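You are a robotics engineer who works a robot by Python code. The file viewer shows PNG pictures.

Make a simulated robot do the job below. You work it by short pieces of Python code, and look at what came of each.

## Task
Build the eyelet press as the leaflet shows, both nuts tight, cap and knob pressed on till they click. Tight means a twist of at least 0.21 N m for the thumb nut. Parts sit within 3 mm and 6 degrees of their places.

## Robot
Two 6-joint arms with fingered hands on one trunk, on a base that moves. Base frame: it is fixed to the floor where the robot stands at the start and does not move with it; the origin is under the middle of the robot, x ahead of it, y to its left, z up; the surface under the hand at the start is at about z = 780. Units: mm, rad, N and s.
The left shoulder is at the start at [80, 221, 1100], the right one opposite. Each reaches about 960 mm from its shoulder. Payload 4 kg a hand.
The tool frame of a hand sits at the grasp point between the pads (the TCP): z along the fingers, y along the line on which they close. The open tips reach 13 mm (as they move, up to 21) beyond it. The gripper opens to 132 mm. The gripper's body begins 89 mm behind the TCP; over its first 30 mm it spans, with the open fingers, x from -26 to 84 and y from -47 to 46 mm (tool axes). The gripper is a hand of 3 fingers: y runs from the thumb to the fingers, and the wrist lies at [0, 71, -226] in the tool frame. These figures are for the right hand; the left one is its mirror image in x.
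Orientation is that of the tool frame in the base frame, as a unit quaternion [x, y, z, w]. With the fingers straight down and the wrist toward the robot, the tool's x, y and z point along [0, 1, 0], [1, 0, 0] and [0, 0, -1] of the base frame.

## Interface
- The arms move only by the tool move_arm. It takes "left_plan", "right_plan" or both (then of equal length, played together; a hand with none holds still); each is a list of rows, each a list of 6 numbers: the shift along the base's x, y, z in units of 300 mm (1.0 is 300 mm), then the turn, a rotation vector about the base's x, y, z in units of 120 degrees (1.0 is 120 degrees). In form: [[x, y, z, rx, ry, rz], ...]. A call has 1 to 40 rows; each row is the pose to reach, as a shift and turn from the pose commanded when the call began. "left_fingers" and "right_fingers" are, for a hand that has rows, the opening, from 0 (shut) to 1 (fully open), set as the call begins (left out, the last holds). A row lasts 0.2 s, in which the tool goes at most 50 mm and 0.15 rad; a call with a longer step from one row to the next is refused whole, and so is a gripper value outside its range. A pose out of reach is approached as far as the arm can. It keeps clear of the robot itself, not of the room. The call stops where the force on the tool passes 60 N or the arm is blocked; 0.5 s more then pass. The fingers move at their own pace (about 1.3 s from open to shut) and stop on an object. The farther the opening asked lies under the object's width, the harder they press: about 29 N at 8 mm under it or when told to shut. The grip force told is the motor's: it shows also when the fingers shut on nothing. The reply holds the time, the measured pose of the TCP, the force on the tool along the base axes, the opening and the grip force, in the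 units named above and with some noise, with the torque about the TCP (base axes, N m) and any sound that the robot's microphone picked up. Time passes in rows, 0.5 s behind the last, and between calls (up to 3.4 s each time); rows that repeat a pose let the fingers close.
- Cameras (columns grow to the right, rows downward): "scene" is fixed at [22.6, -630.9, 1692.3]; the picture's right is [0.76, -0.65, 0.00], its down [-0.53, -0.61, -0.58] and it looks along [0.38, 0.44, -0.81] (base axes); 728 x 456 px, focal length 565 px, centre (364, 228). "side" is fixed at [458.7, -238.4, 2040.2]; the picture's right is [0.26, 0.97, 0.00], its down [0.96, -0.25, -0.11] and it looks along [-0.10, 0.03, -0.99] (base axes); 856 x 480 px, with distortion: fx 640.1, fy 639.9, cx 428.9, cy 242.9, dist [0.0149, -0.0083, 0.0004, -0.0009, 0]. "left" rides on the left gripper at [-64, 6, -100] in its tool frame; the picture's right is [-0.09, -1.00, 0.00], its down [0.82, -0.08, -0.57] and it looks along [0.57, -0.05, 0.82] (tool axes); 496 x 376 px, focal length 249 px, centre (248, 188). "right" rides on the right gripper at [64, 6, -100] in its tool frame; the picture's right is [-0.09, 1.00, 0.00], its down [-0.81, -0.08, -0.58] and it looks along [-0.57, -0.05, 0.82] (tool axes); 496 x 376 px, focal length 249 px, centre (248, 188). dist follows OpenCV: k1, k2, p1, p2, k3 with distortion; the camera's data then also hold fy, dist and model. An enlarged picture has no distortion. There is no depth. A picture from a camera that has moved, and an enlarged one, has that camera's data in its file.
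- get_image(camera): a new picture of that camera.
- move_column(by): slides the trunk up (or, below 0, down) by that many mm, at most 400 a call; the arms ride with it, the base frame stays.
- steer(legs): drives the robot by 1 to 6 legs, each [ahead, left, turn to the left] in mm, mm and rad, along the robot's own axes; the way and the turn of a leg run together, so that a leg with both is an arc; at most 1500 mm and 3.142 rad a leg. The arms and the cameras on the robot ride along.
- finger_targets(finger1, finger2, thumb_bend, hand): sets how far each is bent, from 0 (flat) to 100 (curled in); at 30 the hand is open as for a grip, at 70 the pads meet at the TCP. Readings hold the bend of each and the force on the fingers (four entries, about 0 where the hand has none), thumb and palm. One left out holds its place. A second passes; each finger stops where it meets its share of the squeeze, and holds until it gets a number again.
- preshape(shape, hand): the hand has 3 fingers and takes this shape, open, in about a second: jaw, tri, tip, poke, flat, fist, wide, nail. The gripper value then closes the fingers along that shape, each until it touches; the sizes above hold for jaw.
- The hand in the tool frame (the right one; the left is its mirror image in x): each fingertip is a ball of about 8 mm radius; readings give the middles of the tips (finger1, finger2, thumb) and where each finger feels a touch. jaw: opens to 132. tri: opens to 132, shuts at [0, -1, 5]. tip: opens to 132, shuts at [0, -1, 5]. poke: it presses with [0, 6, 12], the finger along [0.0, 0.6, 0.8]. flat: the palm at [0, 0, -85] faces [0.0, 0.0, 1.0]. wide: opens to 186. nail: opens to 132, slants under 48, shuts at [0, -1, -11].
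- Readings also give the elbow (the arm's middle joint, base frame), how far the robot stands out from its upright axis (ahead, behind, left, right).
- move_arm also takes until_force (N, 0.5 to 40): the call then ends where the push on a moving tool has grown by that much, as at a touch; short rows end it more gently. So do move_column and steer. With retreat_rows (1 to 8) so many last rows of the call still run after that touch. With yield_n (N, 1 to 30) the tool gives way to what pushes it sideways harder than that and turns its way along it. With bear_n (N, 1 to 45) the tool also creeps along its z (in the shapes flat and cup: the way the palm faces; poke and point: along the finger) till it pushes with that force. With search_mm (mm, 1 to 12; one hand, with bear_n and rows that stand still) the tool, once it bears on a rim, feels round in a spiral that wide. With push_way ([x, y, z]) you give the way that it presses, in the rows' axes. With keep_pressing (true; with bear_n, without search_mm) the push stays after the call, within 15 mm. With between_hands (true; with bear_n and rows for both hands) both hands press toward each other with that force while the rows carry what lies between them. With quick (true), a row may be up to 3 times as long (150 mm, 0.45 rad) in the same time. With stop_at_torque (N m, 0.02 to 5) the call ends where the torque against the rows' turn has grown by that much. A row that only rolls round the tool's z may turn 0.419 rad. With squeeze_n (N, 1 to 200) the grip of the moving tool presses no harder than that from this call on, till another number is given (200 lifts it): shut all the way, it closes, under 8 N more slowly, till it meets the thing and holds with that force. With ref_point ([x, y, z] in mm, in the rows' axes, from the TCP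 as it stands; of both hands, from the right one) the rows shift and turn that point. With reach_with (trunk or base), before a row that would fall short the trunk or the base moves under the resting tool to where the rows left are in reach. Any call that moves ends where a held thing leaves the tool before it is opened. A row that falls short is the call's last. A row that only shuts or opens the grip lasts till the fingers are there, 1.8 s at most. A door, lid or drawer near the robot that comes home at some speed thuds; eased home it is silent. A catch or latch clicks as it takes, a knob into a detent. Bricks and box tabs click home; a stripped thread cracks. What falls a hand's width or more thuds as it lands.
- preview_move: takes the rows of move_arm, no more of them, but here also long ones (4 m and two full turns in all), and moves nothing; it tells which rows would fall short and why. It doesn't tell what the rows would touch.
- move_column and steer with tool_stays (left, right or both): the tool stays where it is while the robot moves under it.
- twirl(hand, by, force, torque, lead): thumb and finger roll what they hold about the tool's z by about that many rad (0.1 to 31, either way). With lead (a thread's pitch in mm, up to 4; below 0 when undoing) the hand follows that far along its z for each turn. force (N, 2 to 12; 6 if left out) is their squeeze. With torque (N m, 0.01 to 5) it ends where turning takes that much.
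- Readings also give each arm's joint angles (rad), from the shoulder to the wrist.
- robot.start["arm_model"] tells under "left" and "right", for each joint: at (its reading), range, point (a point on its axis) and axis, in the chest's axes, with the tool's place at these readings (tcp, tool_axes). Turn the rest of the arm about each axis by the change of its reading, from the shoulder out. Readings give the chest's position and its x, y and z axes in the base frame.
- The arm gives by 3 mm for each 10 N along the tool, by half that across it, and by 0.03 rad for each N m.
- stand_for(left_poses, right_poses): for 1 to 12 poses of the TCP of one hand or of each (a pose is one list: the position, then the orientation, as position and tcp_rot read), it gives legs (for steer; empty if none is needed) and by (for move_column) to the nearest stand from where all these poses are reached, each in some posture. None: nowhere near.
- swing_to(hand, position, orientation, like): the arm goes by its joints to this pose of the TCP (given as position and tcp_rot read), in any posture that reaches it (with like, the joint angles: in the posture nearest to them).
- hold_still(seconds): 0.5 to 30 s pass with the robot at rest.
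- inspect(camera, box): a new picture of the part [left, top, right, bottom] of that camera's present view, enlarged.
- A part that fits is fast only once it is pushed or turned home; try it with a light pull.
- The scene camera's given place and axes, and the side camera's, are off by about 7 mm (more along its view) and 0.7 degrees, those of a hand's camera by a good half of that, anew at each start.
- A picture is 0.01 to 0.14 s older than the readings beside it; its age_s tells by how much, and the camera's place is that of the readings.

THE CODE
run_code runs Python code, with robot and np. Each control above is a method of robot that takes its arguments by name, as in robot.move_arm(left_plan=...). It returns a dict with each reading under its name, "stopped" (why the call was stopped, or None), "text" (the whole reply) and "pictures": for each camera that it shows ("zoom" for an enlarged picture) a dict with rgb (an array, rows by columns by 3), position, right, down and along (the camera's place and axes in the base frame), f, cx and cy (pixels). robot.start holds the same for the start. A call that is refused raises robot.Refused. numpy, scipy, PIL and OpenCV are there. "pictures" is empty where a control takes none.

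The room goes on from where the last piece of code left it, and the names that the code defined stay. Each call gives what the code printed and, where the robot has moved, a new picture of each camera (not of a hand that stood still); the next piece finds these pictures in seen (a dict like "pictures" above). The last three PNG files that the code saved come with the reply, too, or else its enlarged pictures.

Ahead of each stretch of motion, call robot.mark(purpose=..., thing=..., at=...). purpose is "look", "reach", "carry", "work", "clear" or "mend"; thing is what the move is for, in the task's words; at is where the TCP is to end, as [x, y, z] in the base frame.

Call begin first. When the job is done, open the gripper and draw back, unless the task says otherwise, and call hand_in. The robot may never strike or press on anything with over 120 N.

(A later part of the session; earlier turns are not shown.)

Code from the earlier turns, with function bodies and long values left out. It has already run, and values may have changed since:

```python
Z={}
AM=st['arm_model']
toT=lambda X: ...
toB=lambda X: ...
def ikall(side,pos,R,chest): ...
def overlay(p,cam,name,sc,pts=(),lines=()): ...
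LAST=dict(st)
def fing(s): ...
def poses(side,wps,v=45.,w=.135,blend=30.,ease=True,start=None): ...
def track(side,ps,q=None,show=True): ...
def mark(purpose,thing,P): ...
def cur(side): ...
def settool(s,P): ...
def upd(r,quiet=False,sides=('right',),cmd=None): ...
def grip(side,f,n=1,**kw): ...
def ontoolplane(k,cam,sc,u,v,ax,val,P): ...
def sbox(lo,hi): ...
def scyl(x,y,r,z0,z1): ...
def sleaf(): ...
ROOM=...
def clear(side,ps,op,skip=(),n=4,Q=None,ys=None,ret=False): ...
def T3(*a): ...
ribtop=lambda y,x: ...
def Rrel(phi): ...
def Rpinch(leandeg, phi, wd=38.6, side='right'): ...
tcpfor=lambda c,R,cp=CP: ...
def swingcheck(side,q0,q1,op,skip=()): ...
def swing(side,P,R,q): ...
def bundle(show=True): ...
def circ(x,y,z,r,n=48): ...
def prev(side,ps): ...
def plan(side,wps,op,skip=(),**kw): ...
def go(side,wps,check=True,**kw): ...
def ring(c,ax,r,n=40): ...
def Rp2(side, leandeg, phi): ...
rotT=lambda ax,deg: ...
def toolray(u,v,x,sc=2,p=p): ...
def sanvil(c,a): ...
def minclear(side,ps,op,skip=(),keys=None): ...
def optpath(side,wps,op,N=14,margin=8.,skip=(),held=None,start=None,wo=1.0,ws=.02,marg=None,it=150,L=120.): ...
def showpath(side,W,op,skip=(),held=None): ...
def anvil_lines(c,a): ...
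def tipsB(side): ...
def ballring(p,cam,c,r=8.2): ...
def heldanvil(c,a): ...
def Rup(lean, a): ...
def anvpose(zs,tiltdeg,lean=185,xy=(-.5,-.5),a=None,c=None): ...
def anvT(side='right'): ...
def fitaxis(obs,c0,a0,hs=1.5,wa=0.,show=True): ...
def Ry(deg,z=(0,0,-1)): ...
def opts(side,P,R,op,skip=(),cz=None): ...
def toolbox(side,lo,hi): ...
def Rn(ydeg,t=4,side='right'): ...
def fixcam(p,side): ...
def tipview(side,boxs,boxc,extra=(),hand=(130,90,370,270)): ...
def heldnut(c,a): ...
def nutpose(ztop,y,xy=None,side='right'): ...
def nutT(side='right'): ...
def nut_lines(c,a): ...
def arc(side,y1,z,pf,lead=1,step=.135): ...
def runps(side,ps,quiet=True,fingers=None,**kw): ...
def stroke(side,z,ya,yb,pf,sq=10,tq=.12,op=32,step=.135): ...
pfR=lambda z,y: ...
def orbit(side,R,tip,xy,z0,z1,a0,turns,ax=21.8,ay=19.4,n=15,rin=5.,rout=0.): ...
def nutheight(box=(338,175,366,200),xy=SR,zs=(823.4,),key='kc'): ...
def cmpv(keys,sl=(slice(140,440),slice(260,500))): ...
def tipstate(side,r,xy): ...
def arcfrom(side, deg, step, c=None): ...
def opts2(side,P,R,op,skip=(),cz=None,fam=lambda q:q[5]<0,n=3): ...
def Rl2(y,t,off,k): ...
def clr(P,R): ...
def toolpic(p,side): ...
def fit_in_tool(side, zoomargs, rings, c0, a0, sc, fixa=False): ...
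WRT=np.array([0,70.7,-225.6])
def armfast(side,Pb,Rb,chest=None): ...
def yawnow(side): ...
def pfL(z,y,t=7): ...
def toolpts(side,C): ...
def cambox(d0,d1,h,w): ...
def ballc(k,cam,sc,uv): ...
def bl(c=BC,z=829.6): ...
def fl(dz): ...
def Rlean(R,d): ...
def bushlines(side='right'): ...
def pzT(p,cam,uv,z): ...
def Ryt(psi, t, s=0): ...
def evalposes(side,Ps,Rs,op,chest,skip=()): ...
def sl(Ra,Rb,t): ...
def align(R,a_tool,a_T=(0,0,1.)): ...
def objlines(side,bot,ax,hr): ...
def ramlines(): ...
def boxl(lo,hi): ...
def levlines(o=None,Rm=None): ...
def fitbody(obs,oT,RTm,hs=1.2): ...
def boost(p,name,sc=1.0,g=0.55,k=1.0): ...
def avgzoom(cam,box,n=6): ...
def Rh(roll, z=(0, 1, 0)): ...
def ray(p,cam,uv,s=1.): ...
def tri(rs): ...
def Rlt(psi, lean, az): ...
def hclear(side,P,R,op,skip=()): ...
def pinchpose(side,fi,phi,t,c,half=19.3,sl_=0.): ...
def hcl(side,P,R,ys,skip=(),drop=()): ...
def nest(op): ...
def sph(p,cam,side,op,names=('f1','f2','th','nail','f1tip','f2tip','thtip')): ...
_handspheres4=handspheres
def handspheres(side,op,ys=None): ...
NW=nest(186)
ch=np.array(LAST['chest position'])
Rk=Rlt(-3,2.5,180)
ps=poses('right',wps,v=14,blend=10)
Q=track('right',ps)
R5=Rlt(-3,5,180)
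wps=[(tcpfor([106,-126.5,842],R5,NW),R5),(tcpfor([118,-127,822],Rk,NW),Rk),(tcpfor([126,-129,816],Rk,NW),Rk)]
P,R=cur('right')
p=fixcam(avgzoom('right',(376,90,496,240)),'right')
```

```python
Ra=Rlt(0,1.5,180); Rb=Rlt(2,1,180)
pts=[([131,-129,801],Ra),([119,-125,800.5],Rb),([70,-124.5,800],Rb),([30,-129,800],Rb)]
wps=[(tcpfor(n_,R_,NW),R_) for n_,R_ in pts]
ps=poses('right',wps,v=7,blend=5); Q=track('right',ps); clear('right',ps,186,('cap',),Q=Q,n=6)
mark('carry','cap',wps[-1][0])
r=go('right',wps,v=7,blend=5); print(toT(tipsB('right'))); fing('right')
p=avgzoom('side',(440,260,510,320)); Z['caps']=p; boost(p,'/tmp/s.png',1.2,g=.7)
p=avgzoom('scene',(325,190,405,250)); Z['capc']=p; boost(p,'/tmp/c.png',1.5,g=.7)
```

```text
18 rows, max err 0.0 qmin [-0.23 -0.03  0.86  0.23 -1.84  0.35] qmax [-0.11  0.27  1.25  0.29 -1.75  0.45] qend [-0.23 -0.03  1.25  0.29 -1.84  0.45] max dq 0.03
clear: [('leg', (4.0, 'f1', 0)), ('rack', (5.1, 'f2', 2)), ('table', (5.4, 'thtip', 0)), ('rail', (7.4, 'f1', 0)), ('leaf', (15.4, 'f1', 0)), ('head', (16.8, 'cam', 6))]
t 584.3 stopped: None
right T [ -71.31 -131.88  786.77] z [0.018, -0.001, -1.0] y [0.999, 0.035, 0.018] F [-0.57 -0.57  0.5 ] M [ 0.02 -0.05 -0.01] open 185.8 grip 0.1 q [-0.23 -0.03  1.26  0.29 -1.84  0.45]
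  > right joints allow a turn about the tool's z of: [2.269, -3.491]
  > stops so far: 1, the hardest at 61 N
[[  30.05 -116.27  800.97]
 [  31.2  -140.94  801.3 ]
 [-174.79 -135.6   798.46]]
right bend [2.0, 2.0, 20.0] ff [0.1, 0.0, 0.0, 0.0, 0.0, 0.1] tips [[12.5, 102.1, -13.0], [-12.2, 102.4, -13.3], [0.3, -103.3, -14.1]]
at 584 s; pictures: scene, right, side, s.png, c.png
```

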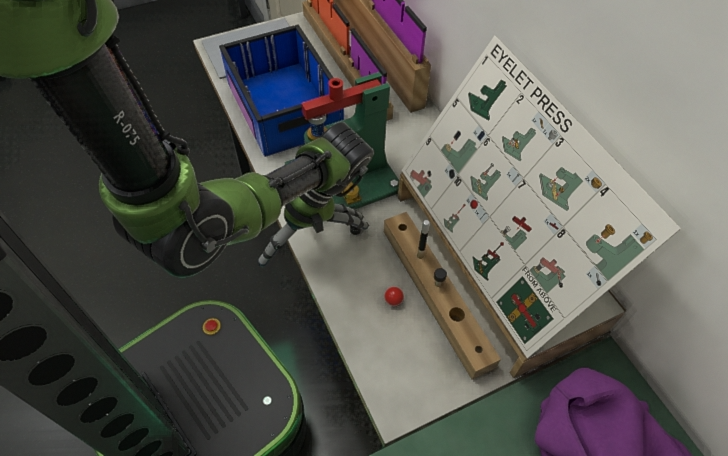

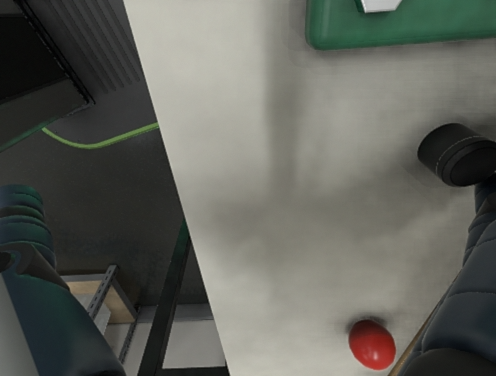

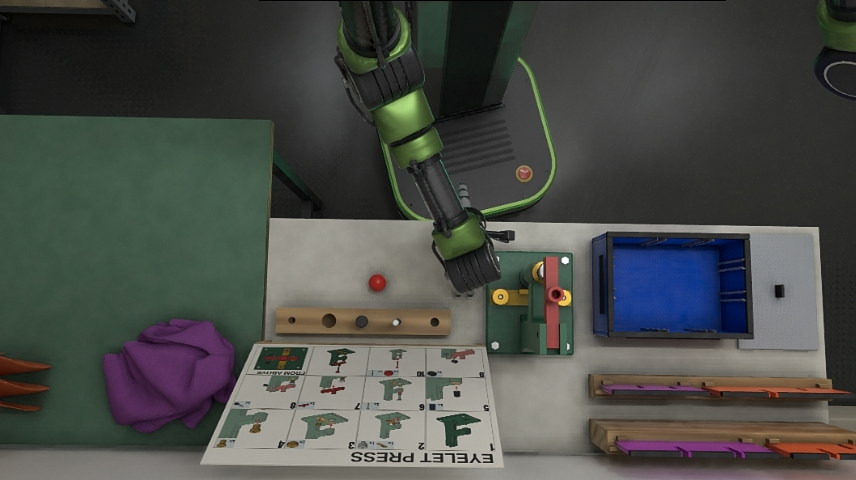

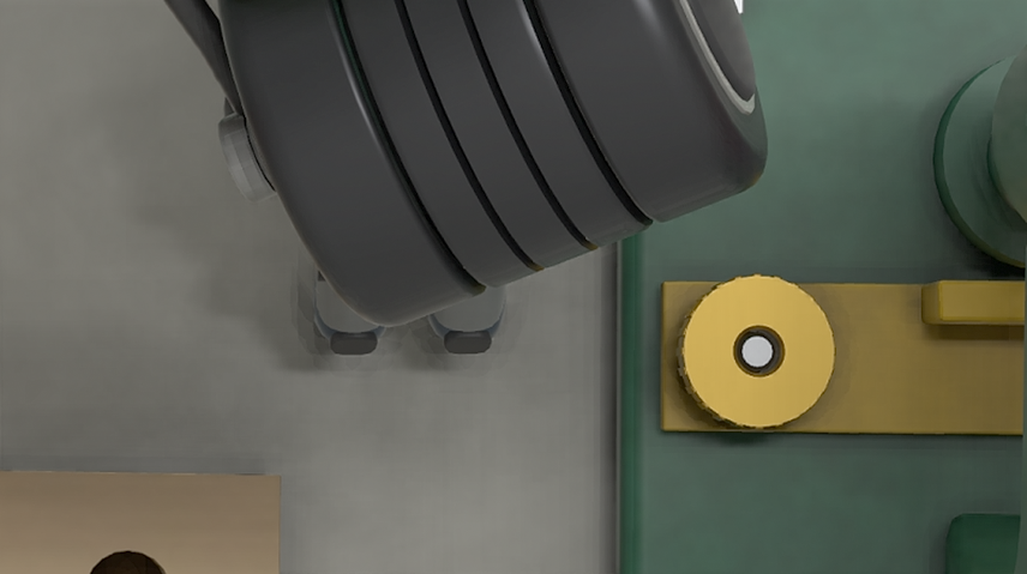

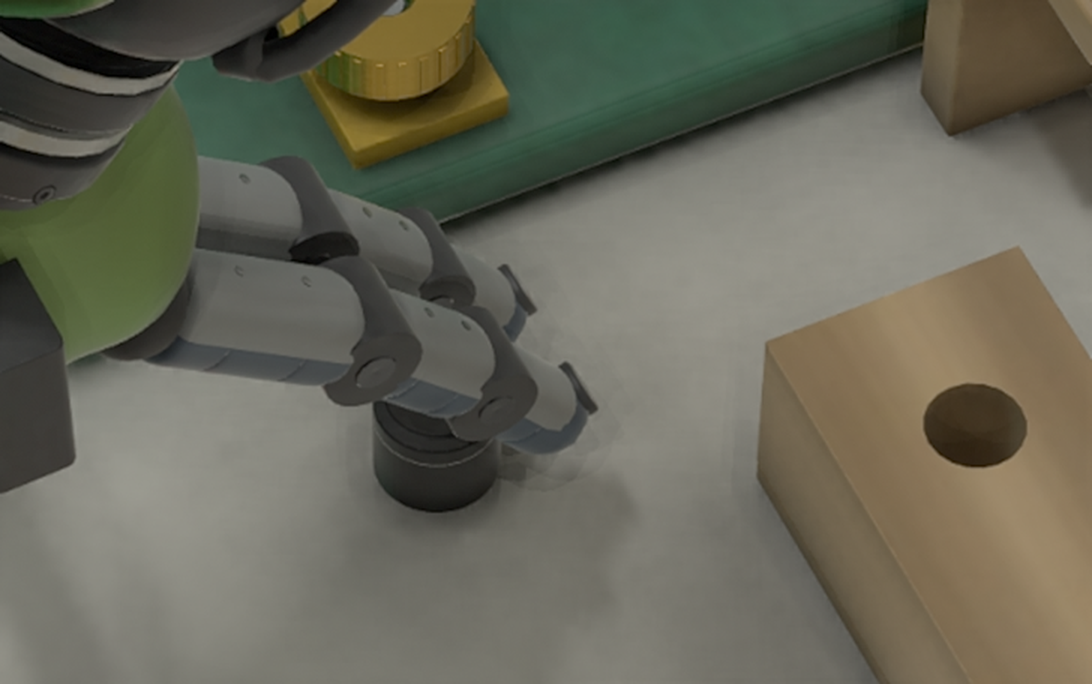

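```python
ROOM['cap']=scyl(14.5,-129,11,780,800.4)
CG=np.array([0,1.4,4.5])
def armsph(side,P,R,op,chest):
    H,r,nm=handspheres(side,op); X=toT(H@R.T+toB(P)); q2,q4,q6,sp,E=armfast(side,toB(P)[None],R[None],chest); W=toB(P)+R@WRT; S=chest+np.array(AM[side]['point'][1]); t=np.linspace(0,1,10)[:,None]
    return np.vstack([X,toT(W*(1-t)+E[0]*t),toT(E[0]*(1-t)+S*t)]),np.r_[r,np.linspace(48,64,10),[64]*10],nm+['fore']*10+['upper']*10
def armgap(PL,RL,opl,PR,RR,opr,chest):
    a,ra,na=armsph('left',PL,RL,opl,chest); b,rb,nb=armsph('right',PR,RR,opr,chest); D=np.linalg.norm(a[:,None]-b[None],axis=2)-ra[:,None]-rb[None]; i,j=np.unravel_index(D.argmin(),D.shape); return round(float(D[i,j]),1),na[i],nb[j]
Rpin=Ry(126); Ppin=tcpfor([91,-319.5,851.5],Rpin,CG)
for cz in(1510,1490,1470):
  c=np.r_[ch[:2],cz]
  for psi in(-110,-125,-140,-155,-170):
    R=Ry(psi); P=tcpfor([14.5,-129,794],R,CG)
    print(cz,psi,np.round(evalposes('left',P[None],R[None],32,c,('cap','table')),2).ravel(),armgap(P,R,32,Ppin+[0,0,28],Rpin,33,c),armgap(P+[0,0,50],R,32,Ppin+[0,0,28],Rpin,33,c),armgap(P+[0,0,50],R,32,Ppin,Rpin,33,c),hclear('left',P,R,32,('cap','table'))[:2])
```

```text
1510 -110 [  0.61   0.44   1.37   4.53   5.38 106.  ] (15.5, 'fore', 'fore') (-13.8, 'wrist', 'fore') (-21.6, 'wrist', 'fore') [(5.4, 'nutRon', 'th'), (6.8, 'plate', 'th')]
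1510 -125 [  0.49   0.65   1.3   17.44   8.46 107.31] (23.3, 'wrist', 'fore') (-7.1, 'wrist', 'fore') (-14.4, 'wrist', 'fore') [(8.5, 'nutRon', 'th'), (9.6, 'plate', 'th')]
1510 -140 [  0.41   0.79   1.17  30.37  14.75 101.11] (32.5, 'wrist', 'fore') (4.9, 'wrist', 'fore') (-1.4, 'wrist', 'fore') [(14.8, 'plate', 'th'), (16.4, 'nutRon', 'th')]
1510 -155 [ 0.34  0.9   1.03 42.42 21.95 94.01] (45.2, 'wrist', 'fore') (20.5, 'wrist', 'fore') (15.1, 'wrist', 'fore') [(22.0, 'plate', 'th'), (25.3, 'fence', 'th')]
1510 -170 [ 0.29  0.98  0.87 52.71 19.06 84.42] (59.6, 'wrist', 'fore') (36.9, 'wrist', 'fore') (32.1, 'wrist', 'fore') [(19.1, 'head', 'cam'), (23.4, 'rack', 'th')]
1490 -110 [  0.53   0.66   1.48  17.95   5.38 104.58] (15.6, 'wrist', 'fore') (-14.9, 'wrist', 'fore') (-22.0, 'wrist', 'fore') [(5.4, 'nutRon', 'th'), (6.8, 'plate', 'th')]
1490 -125 [  0.44   0.8    1.37  31.11   8.46 102.78] (20.1, 'wrist', 'fore') (-8.9, 'wrist', 'fore') (-15.2, 'wrist', 'fore') [(8.5, 'nutRon', 'th'), (9.6, 'plate', 'th')]
1490 -140 [ 0.37  0.92  1.24 44.31 14.75 98.94] (29.5, 'wrist', 'fore') (3.2, 'wrist', 'fore') (-2.2, 'wrist', 'fore') [(14.8, 'plate', 'th'), (16.4, 'nutRon', 'th')]
1490 -155 [ 0.31  1.01  1.08 56.62 21.95 92.35] (42.3, 'wrist', 'fore') (19.0, 'wrist', 'fore') (14.4, 'wrist', 'fore') [(22.0, 'plate', 'th'), (25.3, 'fence', 'th')]
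1490 -170 [ 0.26  1.08  0.93 67.13 19.06 83.74] (55.9, 'wrist', 'fore') (35.0, 'wrist', 'fore') (31.1, 'wrist', 'fore') [(19.1, 'head', 'cam'), (23.4, 'rack', 'th')]
1470 -110 [ 0.48  0.8   1.56 31.06  5.38 99.84] (12.3, 'wrist', 'fore') (-16.7, 'wrist', 'fore') (-22.3, 'wrist', 'fore') [(5.4, 'nutRon', 'th'), (6.8, 'plate', 'th')]
1470 -125 [ 0.41  0.92  1.43 44.48  8.46 99.43] (16.9, 'wrist', 'fore') (-10.6, 'wrist', 'fore') (-15.8, 'wrist', 'fore') [(8.5, 'nutRon', 'th'), (9.6, 'plate', 'th')]
1470 -140 [ 0.34  1.02  1.29 57.94 14.75 97.23] (26.6, 'wrist', 'fore') (1.8, 'wrist', 'fore') (-2.8, 'wrist', 'fore') [(14.8, 'plate', 'th'), (16.4, 'nutRon', 'th')]
1470 -155 [ 0.29  1.1   1.14 70.5  21.95 90.99] (38.3, 'wrist', 'fore') (17.1, 'wrist', 'fore') (13.9, 'wrist', 'fore') [(22.0, 'plate', 'th'), (25.3, 'fence', 'th')]
1470 -170 [ 0.24  1.17  0.99 81.24 19.06 83.17] (52.3, 'wrist', 'fore') (33.3, 'wrist', 'fore') (30.5, 'wrist', 'fore') [(19.1, 'head', 'cam'), (23.4, 'rack', 'th')]
at 584 s; pictures: none, as the robot has not moved
```

```python
P,R=cur('right')
w1=[(P+[6,0,3],None),(P+[14,-8,45],Rlt(8,6,180))]
ps1=poses('right',w1,v=22,blend=5); Q=track('right',ps1); clear('right',ps1,186,Q=Q,n=5)
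st_=ps1[-1]
w2=[([-25,-190,875],Rlt(45,17,185)),([10,-280,915],Rlt(95,10,180)),([60,-325,930],Rlt(122,2,180)),(Ppin+[0,0,72],Rpin)]
ps2=poses('right',w2,start=st_); Q2=track('right',ps2,Q[-1])
for i0,i1,op in((0,4,186),(2,7,120),(5,10,70),(8,99,33)): clear('right',ps2[i0:i1],op,Q=Q2[i0:i1],n=4)
print([hclear('right',Ppin+[0,0,h],Rpin,33,('pin',))[:2] for h in(72,50,25,10,0)])
```

```text
4 rows, max err 0.0 qmin [-0.23 -0.1   1.26  0.2  -1.94  0.39] qmax [-0.22 -0.03  1.48  0.28 -1.86  0.44] qend [-0.23 -0.1   1.48  0.2  -1.94  0.39] max dq 0.1
clear: [('cap', (7.0, 'f1tip', 0)), ('table', (17.6, 'f1tip', 0)), ('rack', (19.0, 'nail', 1)), ('plate', (26.5, 'f1tip', 0)), ('fence', (30.8, 'f1tip', 0))]
18 rows, max err 0.0 qmin [-0.25 -0.27  1.5  -0.73 -1.97 -2.06] qmax [ 0.2  -0.08  1.85  0.16 -1.29  0.34] qend [ 0.2  -0.08  1.73 -0.61 -1.29 -2.06] max dq 0.18
clear: [('rack', (39.6, 'f2tip', 0)), ('nutRon', (46.3, 'f1tip', 0)), ('cap', (53.6, 'f1tip', 0)), ('studR', (56.7, 'f1tip', 0))]
clear: [('table', (44.5, 'nail', 0)), ('rack', (46.6, 'nail', 0)), ('cap', (48.7, 'f1tip', 0)), ('nutRon', (53.5, 'nail', 0))]
clear: [('table', (69.6, 'nail', 0)), ('rack', (69.7, 'nail', 0)), ('cap', (70.0, 'nail', 0)), ('rod', (71.2, 'f2tip', 4))]
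clear: [('rod', (18.8, 'f2', 9)), ('leaf', (41.9, 'nail', 9)), ('rail', (51.7, 'nail', 9)), ('pin', (57.0, 'nail', 9))]
[[(18.8, 'rod', 'f2'), (41.9, 'leaf', 'nail')], [(12.8, 'rod', 'f2'), (30.8, 'leaf', 'nail')], [(8.5, 'rod', 'f2'), (16.3, 'rail', 'nail')], [(8.5, 'rod', 'f2'), (10.6, 'rail', 'th')], [(5.4, 'rail', 'th'), (7.8, 'leaf', 'th')]]
at 584 s; pictures: none, as the robot has not moved
```

```python
Rpin=Ry(124); Ppin=tcpfor([91,-319.5,851.5],Rpin,CG)
mark('clear','cap',w1[-1][0])
r=go('right',w1,v=22,blend=5,quiet=True)
w2=[([-25,-190,875],Rlt(45,17,185)),([10,-280,915],Rlt(95,10,180)),([60,-325,928],Rlt(121,2,180)),(Ppin+[0,0,70],Rpin)]
mark('reach','pin',Ppin)
r=go('right',w2,fingers=0.18); fing('right')
r=upd(robot.move_column(by=-48)); ch=np.array(LAST['chest position']); print(ch)
pl=[circ(91,-319.5,857.9,11.5),circ(91,-319.5,845,11.5)]
tipview('right',(335,295,395,345),(405,240,475,300),pl)
```

```text
t 589.9 stopped: None
right T [  91.72 -322.89  926.6 ] z [0.001, 0.0, -1.0] y [-0.557, 0.831, -0.0] F [-0.42  0.4  -0.5 ] M [-0.01 -0.01 -0.02] open 32.8 grip 0.1 q [ 0.2  -0.08  1.73 -0.61 -1.3  -2.03]
  > right joints allow a turn about the tool's z of: [1.047, -0.698]
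  > stops so far: 1, the hardest at 61 N
right bend [60.0, 60.0, 60.0] ff [0.0, 0.1, 0.0, 0.0, 0.1, 0.1] tips [[12.0, 24.7, 4.8], [-11.2, 24.2, 4.7], [-0.1, -25.1, 4.3]]
t 591.0 stopped: None
right T [  92.53 -321.94  879.46] z [-0.001, -0.001, -1.0] y [-0.556, 0.831, -0.0] F [ 0.17  0.15 -0.4 ] M [0.04 0.04 0.03] open 32.8 grip 0.0 q [ 0.2  -0.08  1.73 -0.61 -1.31 -2.03]
  > stops so far: 1, the hardest at 61 N
[   2.8    0.8 1491.9]
at 591 s; pictures: scene, right, left, side, vs.png, vc.png, vh.png
```

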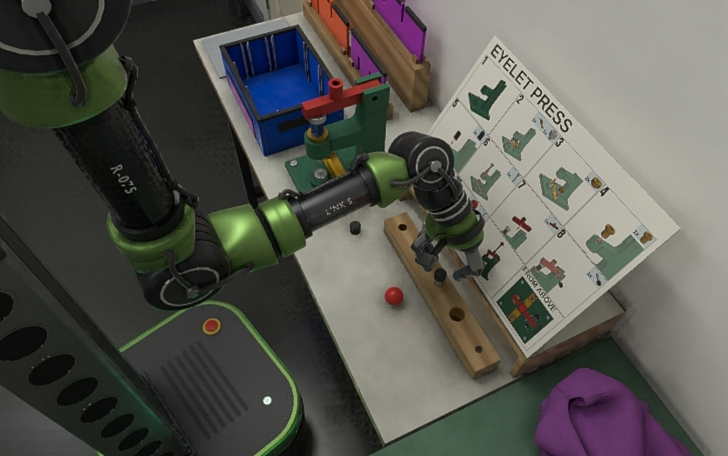

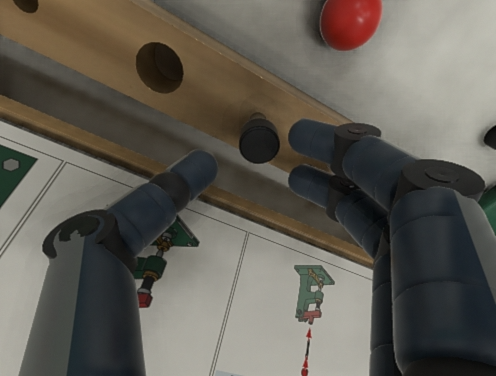

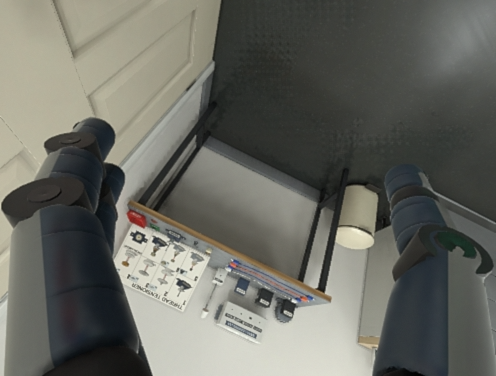

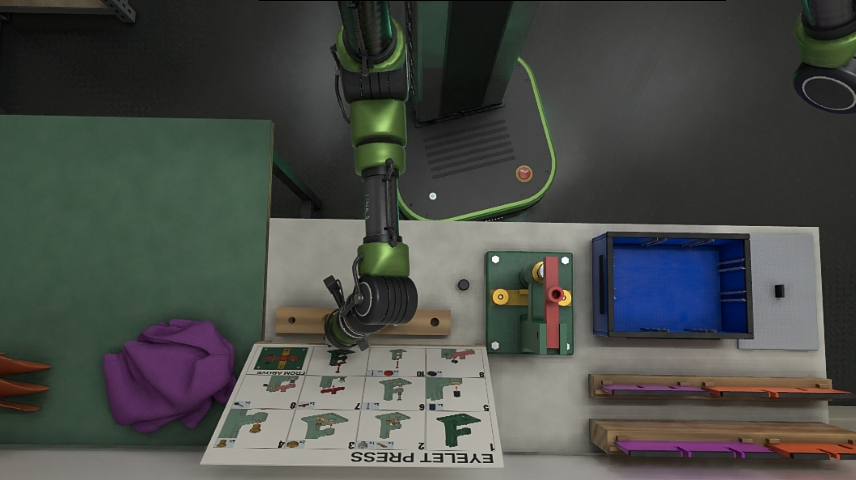

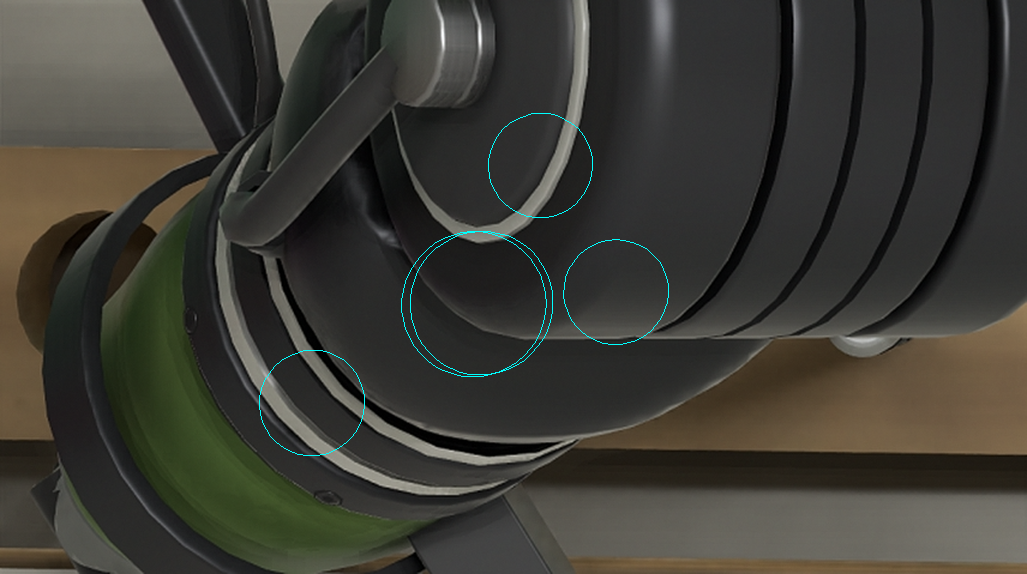

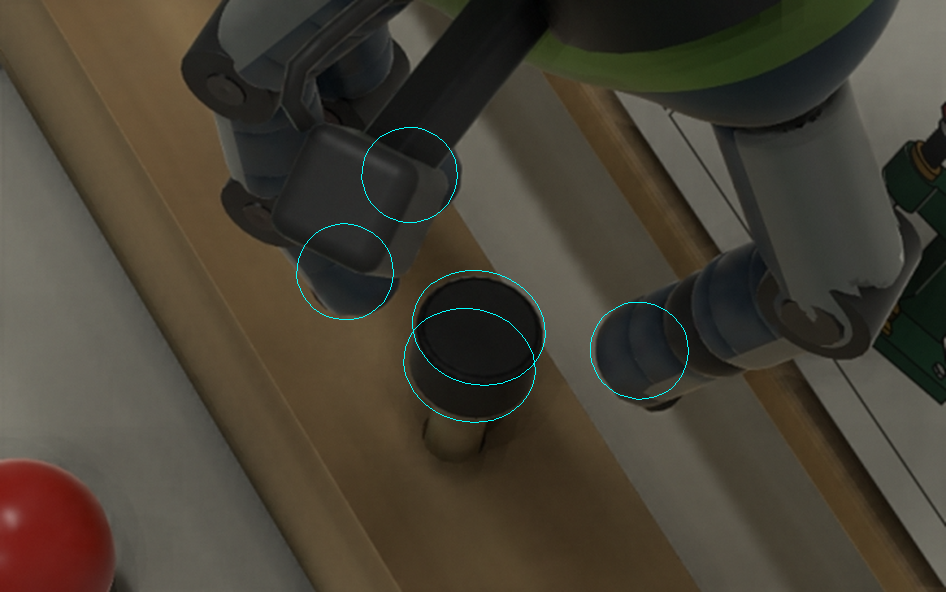

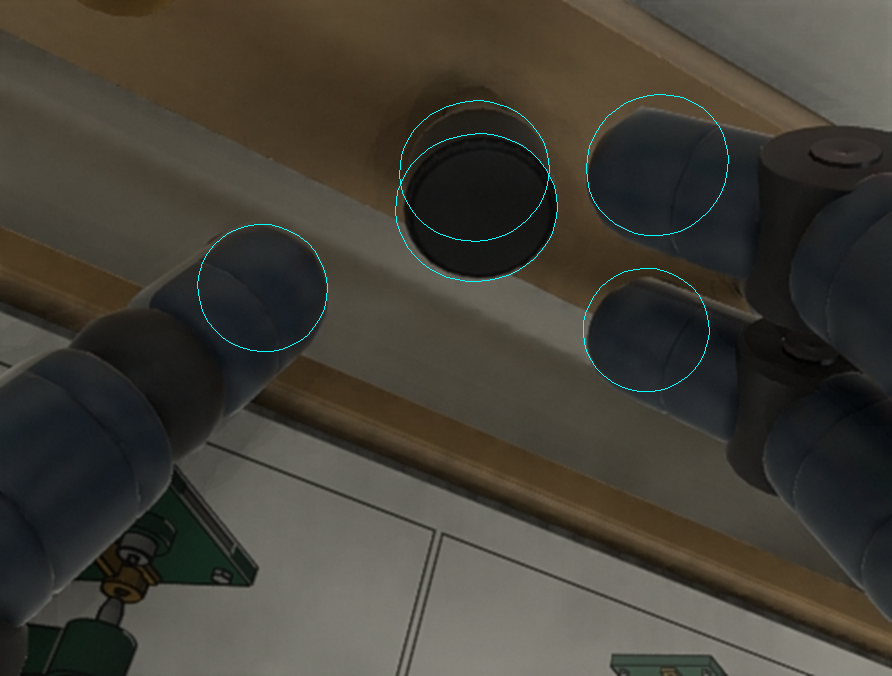

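```python
Z['caps']=avgzoom('side',(448,272,480,298)); Z['capc']=avgzoom('scene',(340,216,372,240))
def darkblob(p,thr=None):
    g=p['rgb'].mean(2); from scipy import ndimage as ndi
    thr=thr or (np.median(g)+g[g.shape[0]//2-20:g.shape[0]//2+20,g.shape[1]//2-20:g.shape[1]//2+20].mean())/2
    m=ndi.binary_fill_holes(g<thr); l,n=ndi.label(m); k=np.argmax(np.bincount(l.ravel())[1:])+1; v,u=np.nonzero(l==k); return u.mean(),v.mean(),np.sqrt(len(u)/np.pi)
a=darkblob(Z['caps']); b=darkblob(Z['capc']); print(a,b)
c,e=tri([ray(Z['caps'],'side',a[:2]),ray(Z['capc'],'scene',b[:2])]); print(c,e)
capc=pzT(Z['caps'],'side',a[:2],790.3); print(capc)
L=[circ(capc[0],capc[1],798.4,10.9),circ(capc[0],capc[1],800.4,8.9),circ(capc[0],capc[1],780.7,10.9)]
overlay(Z['caps'],'side','/tmp/s.png',1,lines=L);overlay(Z['capc'],'scene','/tmp/c.png',1.2,lines=L)
ROOM['cap']=scyl(capc[0],capc[1],11,780,800.4)
print(cur('left'),LAST['left_joint angles'],np.array(AM['left']['range']).round(2).tolist())
Rc=Ry(-163); Pc=tcpfor([capc[0],capc[1],794],Rc,CG)
print([q.round(2).tolist() for q in ikall('left',toB(Pc),Rc,ch)])
```

```text
(np.float64(799.5559888997225), np.float64(239.28810095252382), np.float64(130.29237448889296)) (np.float64(357.8338104565316), np.float64(234.6359298880016), np.float64(112.58657241257019))
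[ 25.15 -83.25 726.52] [13.31, 13.31]
[ 16.64 -82.39 790.3 ]
(array([-104.66,  706.09, 1103.05]), array([[-0.06,  0.94,  0.33],
       [ 0.94, -0.06,  0.34],
       [ 0.34,  0.33, -0.88]])) [0.716, 0.654, 0.0, 1.349, -0.531, -2.014, -0.82] [[-1.87, 1.87], [-1.15, 2.16], [0.0, 0.0], [0.03, 2.57], [-2.86, 2.86], [-2.01, 2.01], [-3.0, 3.0]]
[[-0.84, 0.2, 0.0, 1.16, -0.64, -0.97, -2.01], [-0.84, 0.2, 0.0, 1.16, 2.51, 0.97, 1.14]]
at 591 s; pictures: s.png, c.png
```

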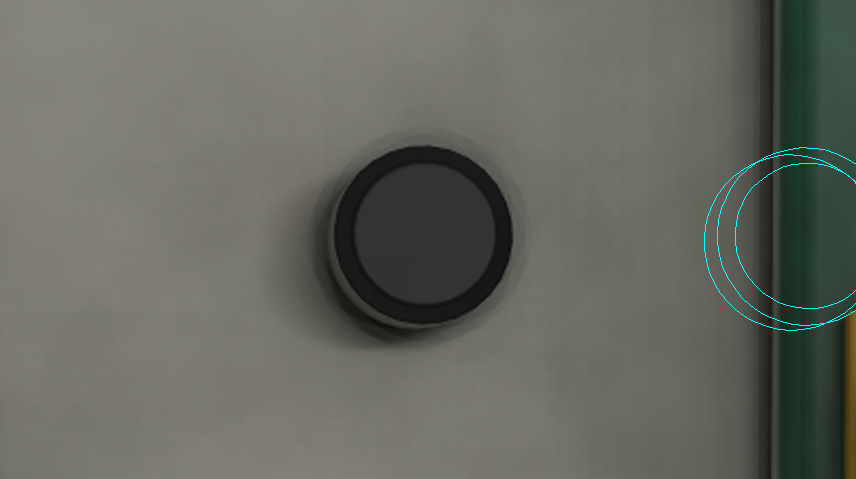

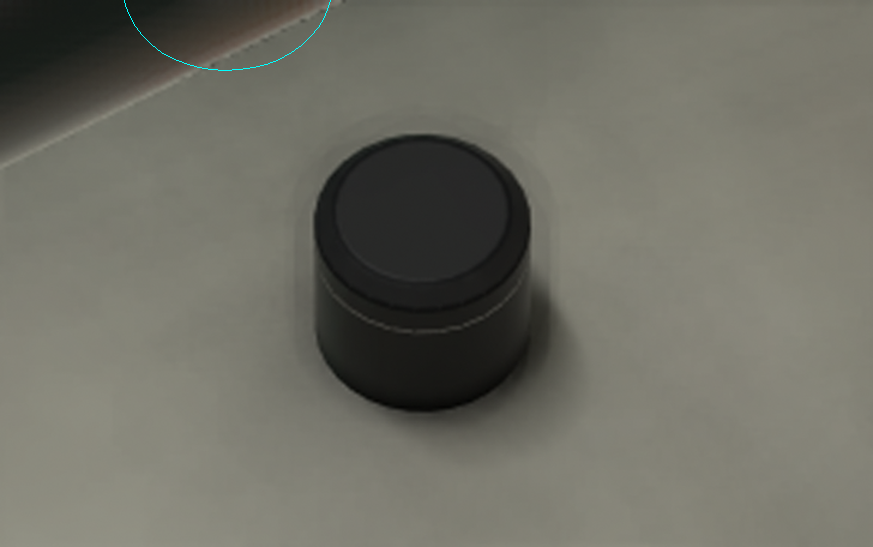

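```python
capc,e=tri([ray(Z['caps'],'side',(425,233.5)),ray(Z['capc'],'scene',(423,210))]); print(capc,e)
def caplines(c,ax=(0,0,1)):
    ax=np.array(ax,float); return [ring(c,ax,8.7),ring(c-2.1*ax,ax,10.8),ring(c-19.8*ax,ax,10.8)]
L=caplines(capc)
overlay(Z['caps'],'side','/tmp/s.png',1,lines=L);overlay(Z['capc'],'scene','/tmp/c.png',1.2,lines=L)
ROOM['cap']=scyl(capc[0],capc[1],11,780,800.4)
Rc=Ry(-163); Pc=tcpfor([capc[0],capc[1],794],Rc,CG)
wl=[([-90,480,1075],Rlt(-25,25,-130)),([-100,220,1020],Rlt(-80,25,180)),([-105,-10,930],Rlt(-135,15,165)),([-30,-120,860],Rlt(-160,3,170)),(Pc+[0,0,28],Rc)]
ps=plan('left',wl,60)
PR,RR=cur('right'); print(min(armgap(toT(p),R_,40,PR,RR,33,ch) for p,R_ in ps))
```

```text
[  21.01 -131.36  794.34] [4.66, 4.66]
26 rows, max err 0.0194 qmin [-1.   -0.4   1.14 -0.81 -2.01 -1.97] qmax [ 0.69  0.6   2.33 -0.56 -1.06 -0.87] qend [-0.93  0.28  1.14 -0.64 -1.06 -1.97] max dq 0.2
clear: [('head', (13.3, 'th', 21)), ('bushon', (17.2, 'th', 21)), ('springon', (24.1, 'th', 21)), ('cap', (26.7, 'f1tip', 25)), ('rack', (27.1, 'thtip', 25)), ('ramon', (30.4, 'th', 20))]
preview: left hand would fall short: row 2 (row 2: joint 5 at its end (1 is at the shoulder); short by 41.0 mm and 0.122 rad; another posture of the arm reaches the last pose; with reach_with the robot looks for a place from which the rows are in reach)
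(30.4, 'wrist', 'fore')
at 591 s; pictures: scene, side, s.png, c.png
```

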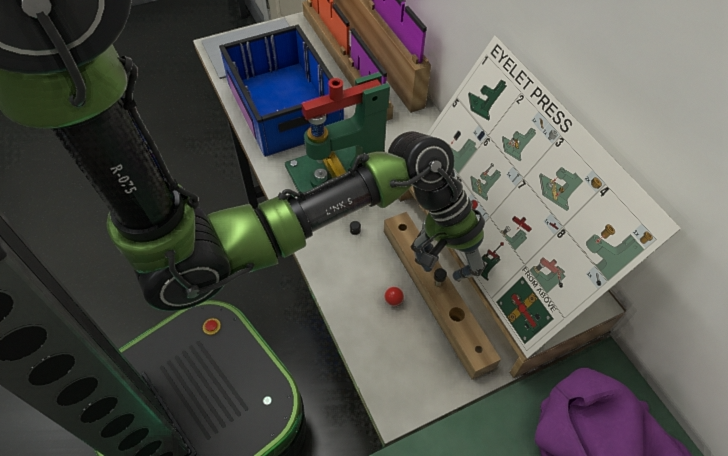

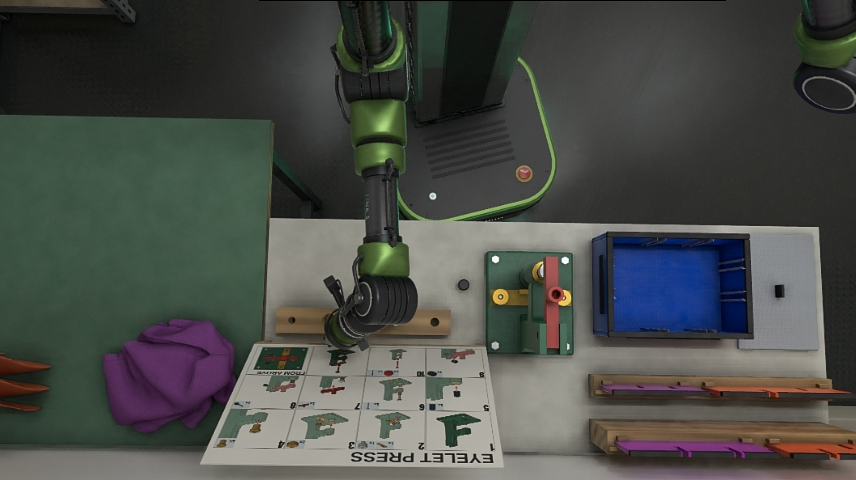

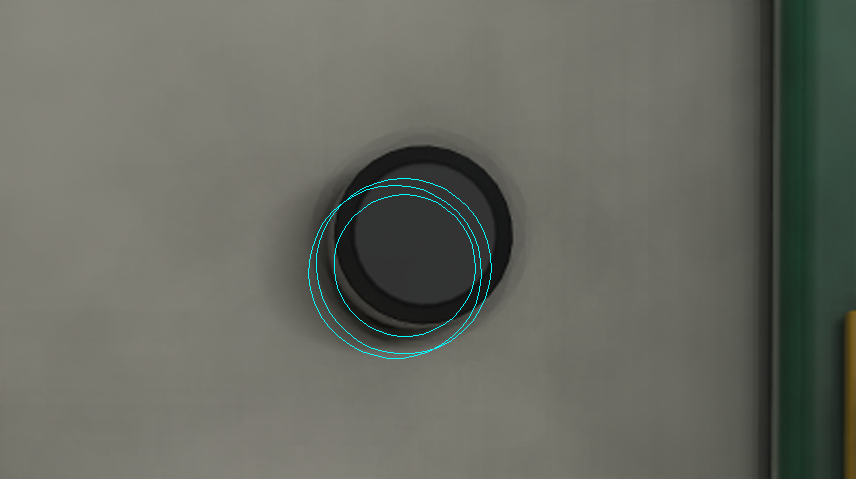

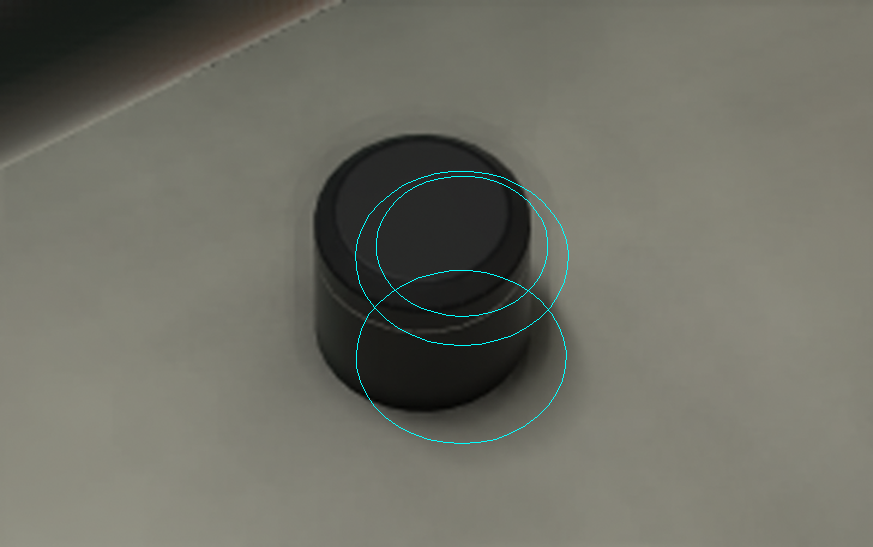

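```python
capc,e=tri([ray(Z['caps'],'side',(425,233.5)),ray(Z['capc'],'scene',(423,210),1.2)]); print(capc,e)
L=caplines(capc)
overlay(Z['caps'],'side','/tmp/s.png',1,lines=L);overlay(Z['capc'],'scene','/tmp/c.png',1.2,lines=L)
ROOM['cap']=scyl(capc[0],capc[1],11,780,800.4)
Pc=tcpfor([capc[0],capc[1],794],Rc,CG)
def pathinfo(side,wps,op,skip=(),other=None,**kw):
    ps=poses(side,wps,**kw); Ps=toT(np.array([p for p,R in ps])); Rs=np.array([R for p,R in ps]); e=evalposes(side,Ps,Rs,op,ch,skip)
    for i in range(len(ps)):
        g=''
        if other is not None: g=armgap(Ps[i],Rs[i],op,*other,ch) if side=='left' else armgap(*other,Ps[i],Rs[i],op,ch)
        print(i,Ps[i].round(),'q2 %.2f q6 %.2f spare %.0f hand %.0f arm %.0f'%(e[0][i],e[2][i],e[3][i],e[4][i],e[5][i]),g)
    return ps
wl=[([-85,620,1050],Rlt(-10,32,-115)),([-50,430,1000],Rlt(-50,22,-140)),([-55,210,975],Rlt(-85,15,190)),([-92,20,915],Rlt(-115,6,170)),([-70,-110,865],Rlt(-150,2,170)),(Pc+[0,0,28],Rc)]
ps=pathinfo('left',wl,60,other=(PR,RR,33)); print(prev('left',ps))
```

```text
[  17.4  -129.37  800.23] [0.14, 0.14]
0 [-102.  695. 1096.] q2 0.62 q6 1.99 spare 117 hand 309 arm 312 (313.7, 'upper', 'upper')
1 [ -97.  673. 1083.] q2 0.55 q6 1.94 spare 132 hand 292 arm 299 (313.7, 'upper', 'upper')
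2 [ -91.  648. 1068.] q2 0.46 q6 1.88 spare 147 hand 266 arm 287 (313.7, 'upper', 'upper')
3 [ -86.  622. 1053.] q2 0.39 q6 1.82 spare 161 hand 238 arm 277 (313.7, 'upper', 'upper')
4 [ -79.  589. 1042.] q2 0.31 q6 1.79 spare 178 hand 218 arm 269 (313.7, 'upper', 'upper')
5 [ -73.  554. 1033.] q2 0.25 q6 1.77 spare 195 hand 185 arm 265 (313.7, 'upper', 'upper')
6 [ -66.  519. 1023.] q2 0.19 q6 1.74 spare 209 hand 150 arm 261 (313.7, 'upper', 'upper')
7 [ -60.  484. 1014.] q2 0.13 q6 1.72 spare 221 hand 119 arm 258 (313.7, 'upper', 'upper')
8 [ -53.  448. 1005.] q2 0.09 q6 1.70 spare 230 hand 96 arm 254 (313.7, 'upper', 'upper')
9 [-51. 408. 998.] q2 0.03 q6 1.69 spare 244 hand 87 arm 253 (313.7, 'upper', 'upper')
10 [-51. 365. 993.] q2 -0.03 q6 1.68 spare 259 hand 82 arm 254 (313.7, 'upper', 'upper')
11 [-52. 322. 988.] q2 -0.08 q6 1.68 spare 272 hand 77 arm 246 (313.7, 'upper', 'upper')
12 [-53. 279. 983.] q2 -0.13 q6 1.68 spare 281 hand 72 arm 224 (313.7, 'upper', 'upper')
13 [-54. 236. 978.] q2 -0.15 q6 1.68 spare 286 hand 67 arm 201 (308.6, 'fore', 'upper')
14 [-58. 193. 969.] q2 -0.18 q6 1.69 spare 286 hand 59 arm 179 (293.5, 'wrist', 'fore')
15 [-66. 152. 957.] q2 -0.19 q6 1.69 spare 281 hand 49 arm 160 (256.0, 'wrist', 'fore')
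16 [-74. 112. 944.] q2 -0.20 q6 1.70 spare 272 hand 39 arm 146 (218.9, 'wrist', 'fore')
17 [-82.  71. 931.] q2 -0.19 q6 1.71 spare 260 hand 28 arm 139 (181.2, 'wrist', 'fore')
18 [-89.  31. 918.] q2 -0.16 q6 1.71 spare 244 hand 40 arm 136 (144.0, 'wrist', 'fore')
19 [-88.  -2. 907.] q2 -0.13 q6 1.67 spare 226 hand 36 arm 135 (115.1, 'wrist', 'fore')
20 [-84. -30. 896.] q2 -0.09 q6 1.60 spare 209 hand 20 arm 136 (92.1, 'wrist', 'fore')
21 [-79. -57. 885.] q2 -0.05 q6 1.54 spare 192 hand 13 arm 139 (70.0, 'wrist', 'fore')
22 [-74. -85. 875.] q2 -0.01 q6 1.47 spare 173 hand 28 arm 145 (48.9, 'wrist', 'fore')
23 [ -61. -109.  862.] q2 0.05 q6 1.37 spare 150 hand 48 arm 144 (33.0, 'wrist', 'fore')
24 [ -23. -120.  845.] q2 0.14 q6 1.23 spare 117 hand 32 arm 119 (30.9, 'wrist', 'fore')
25 [   5. -126.  833.] q2 0.22 q6 1.12 spare 92 hand 24 arm 102 (31.6, 'wrist', 'fore')
26 [  19. -129.  826.] q2 0.26 q6 1.07 spare 79 hand 23 arm 95 (33.5, 'wrist', 'fore')
every row is in reach
at 591 s; pictures: scene, side, s.png, c.png
```

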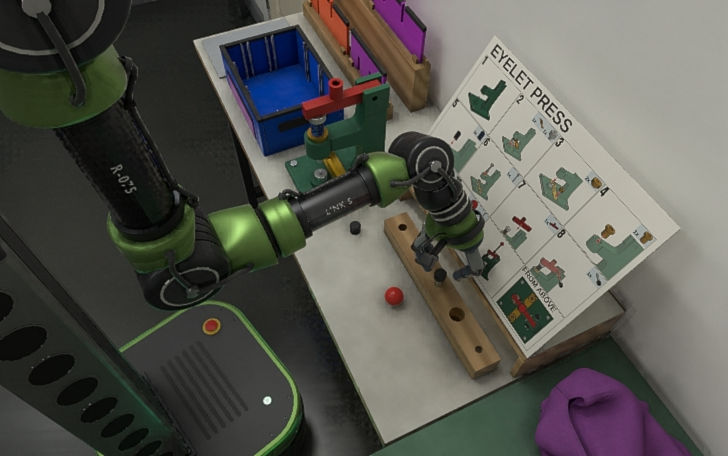

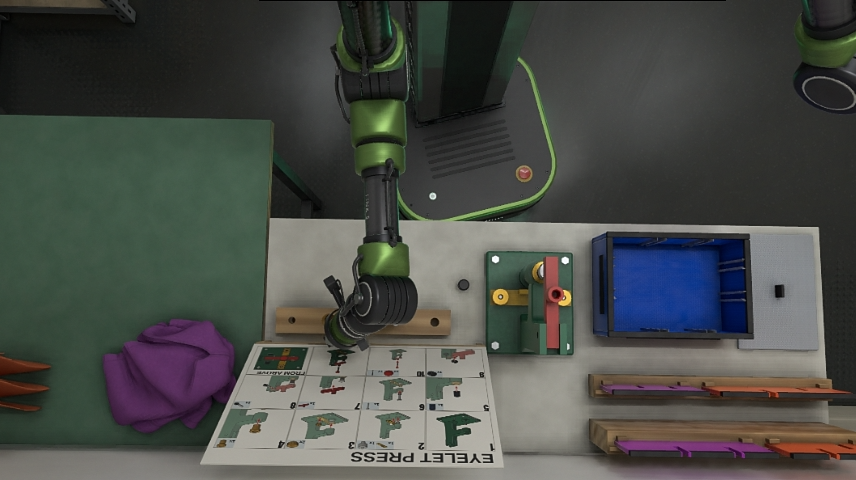

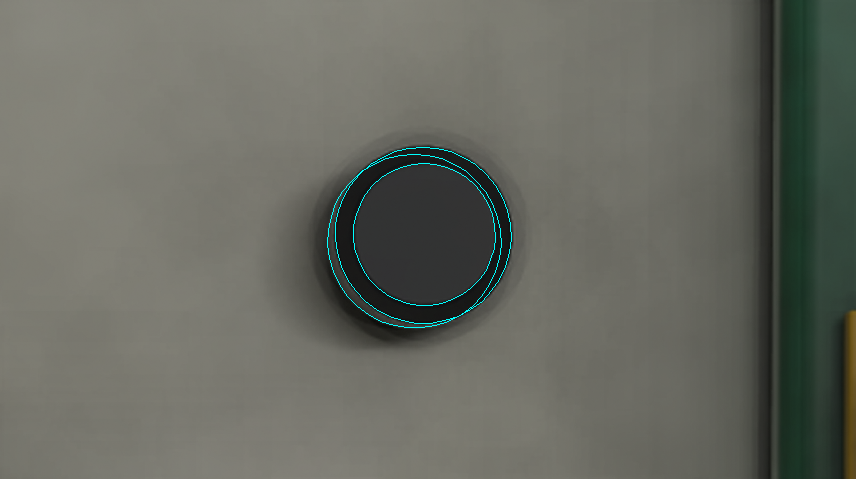

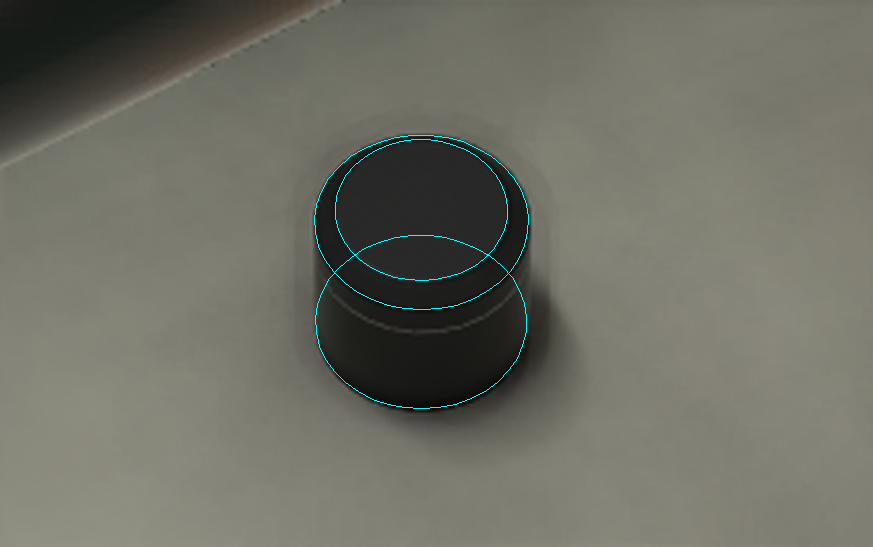

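```python
wl=[([-85,620,1050],Rlt(-10,32,-115)),([-50,430,1000],Rlt(-50,22,-140)),([-60,210,975],Rlt(-85,15,190)),([-100,20,915],Rlt(-115,6,170)),([-76,-112,862],Rlt(-152,2,170)),(Pc+[0,0,26],Rc)]
ps=plan('left',wl,32)
mark('reach','cap',Pc)
r=go('left',wl,fingers=0.245,hold=1); fing('left')
tipview('left',(435,255,495,315),(325,195,385,250),caplines(capc))
```

```text
27 rows, max err 0.0 qmin [-1.05 -0.21  1.15 -0.78 -1.98 -1.97] qmax [ 0.69  0.62  2.07 -0.56 -1.06 -0.85] qend [-0.93  0.26  1.15 -0.64 -1.06 -1.97] max dq 0.16
clear: [('cap', (15.6, 'nail', 25)), ('head', (22.4, 'cam', 26)), ('table', (27.9, 'nail', 26)), ('bushon', (28.1, 'cam', 26)), ('rack', (30.6, 'thtip', 26)), ('arm', (32.8, 'cam', 26))]
preview: every row is in reach
t 597.6 stopped: None
left T [  18.4  -130.25  825.35] z [0.0, 0.001, -1.0] y [-0.957, -0.291, -0.0] F [-0.48  0.6  -0.3 ] M [ 0.01 -0.02  0.  ] open 33.3 grip 0.0 q [-0.93  0.26  1.17 -0.64 -1.07 -1.97]
  > left joints allow a turn about the tool's z of: [0.698, -1.745]
  > stops so far: 1, the hardest at 61 N
left bend [60.0, 60.0, 60.0] ff [0.1, 0.0, 0.0, 0.0, 0.1, 0.0] tips [[-12.0, 24.4, 4.8], [12.5, 24.0, 5.3], [0.2, -25.3, 3.6]]
at 598 s; pictures: scene, left, side, vs.png, vc.png, vh.png
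```

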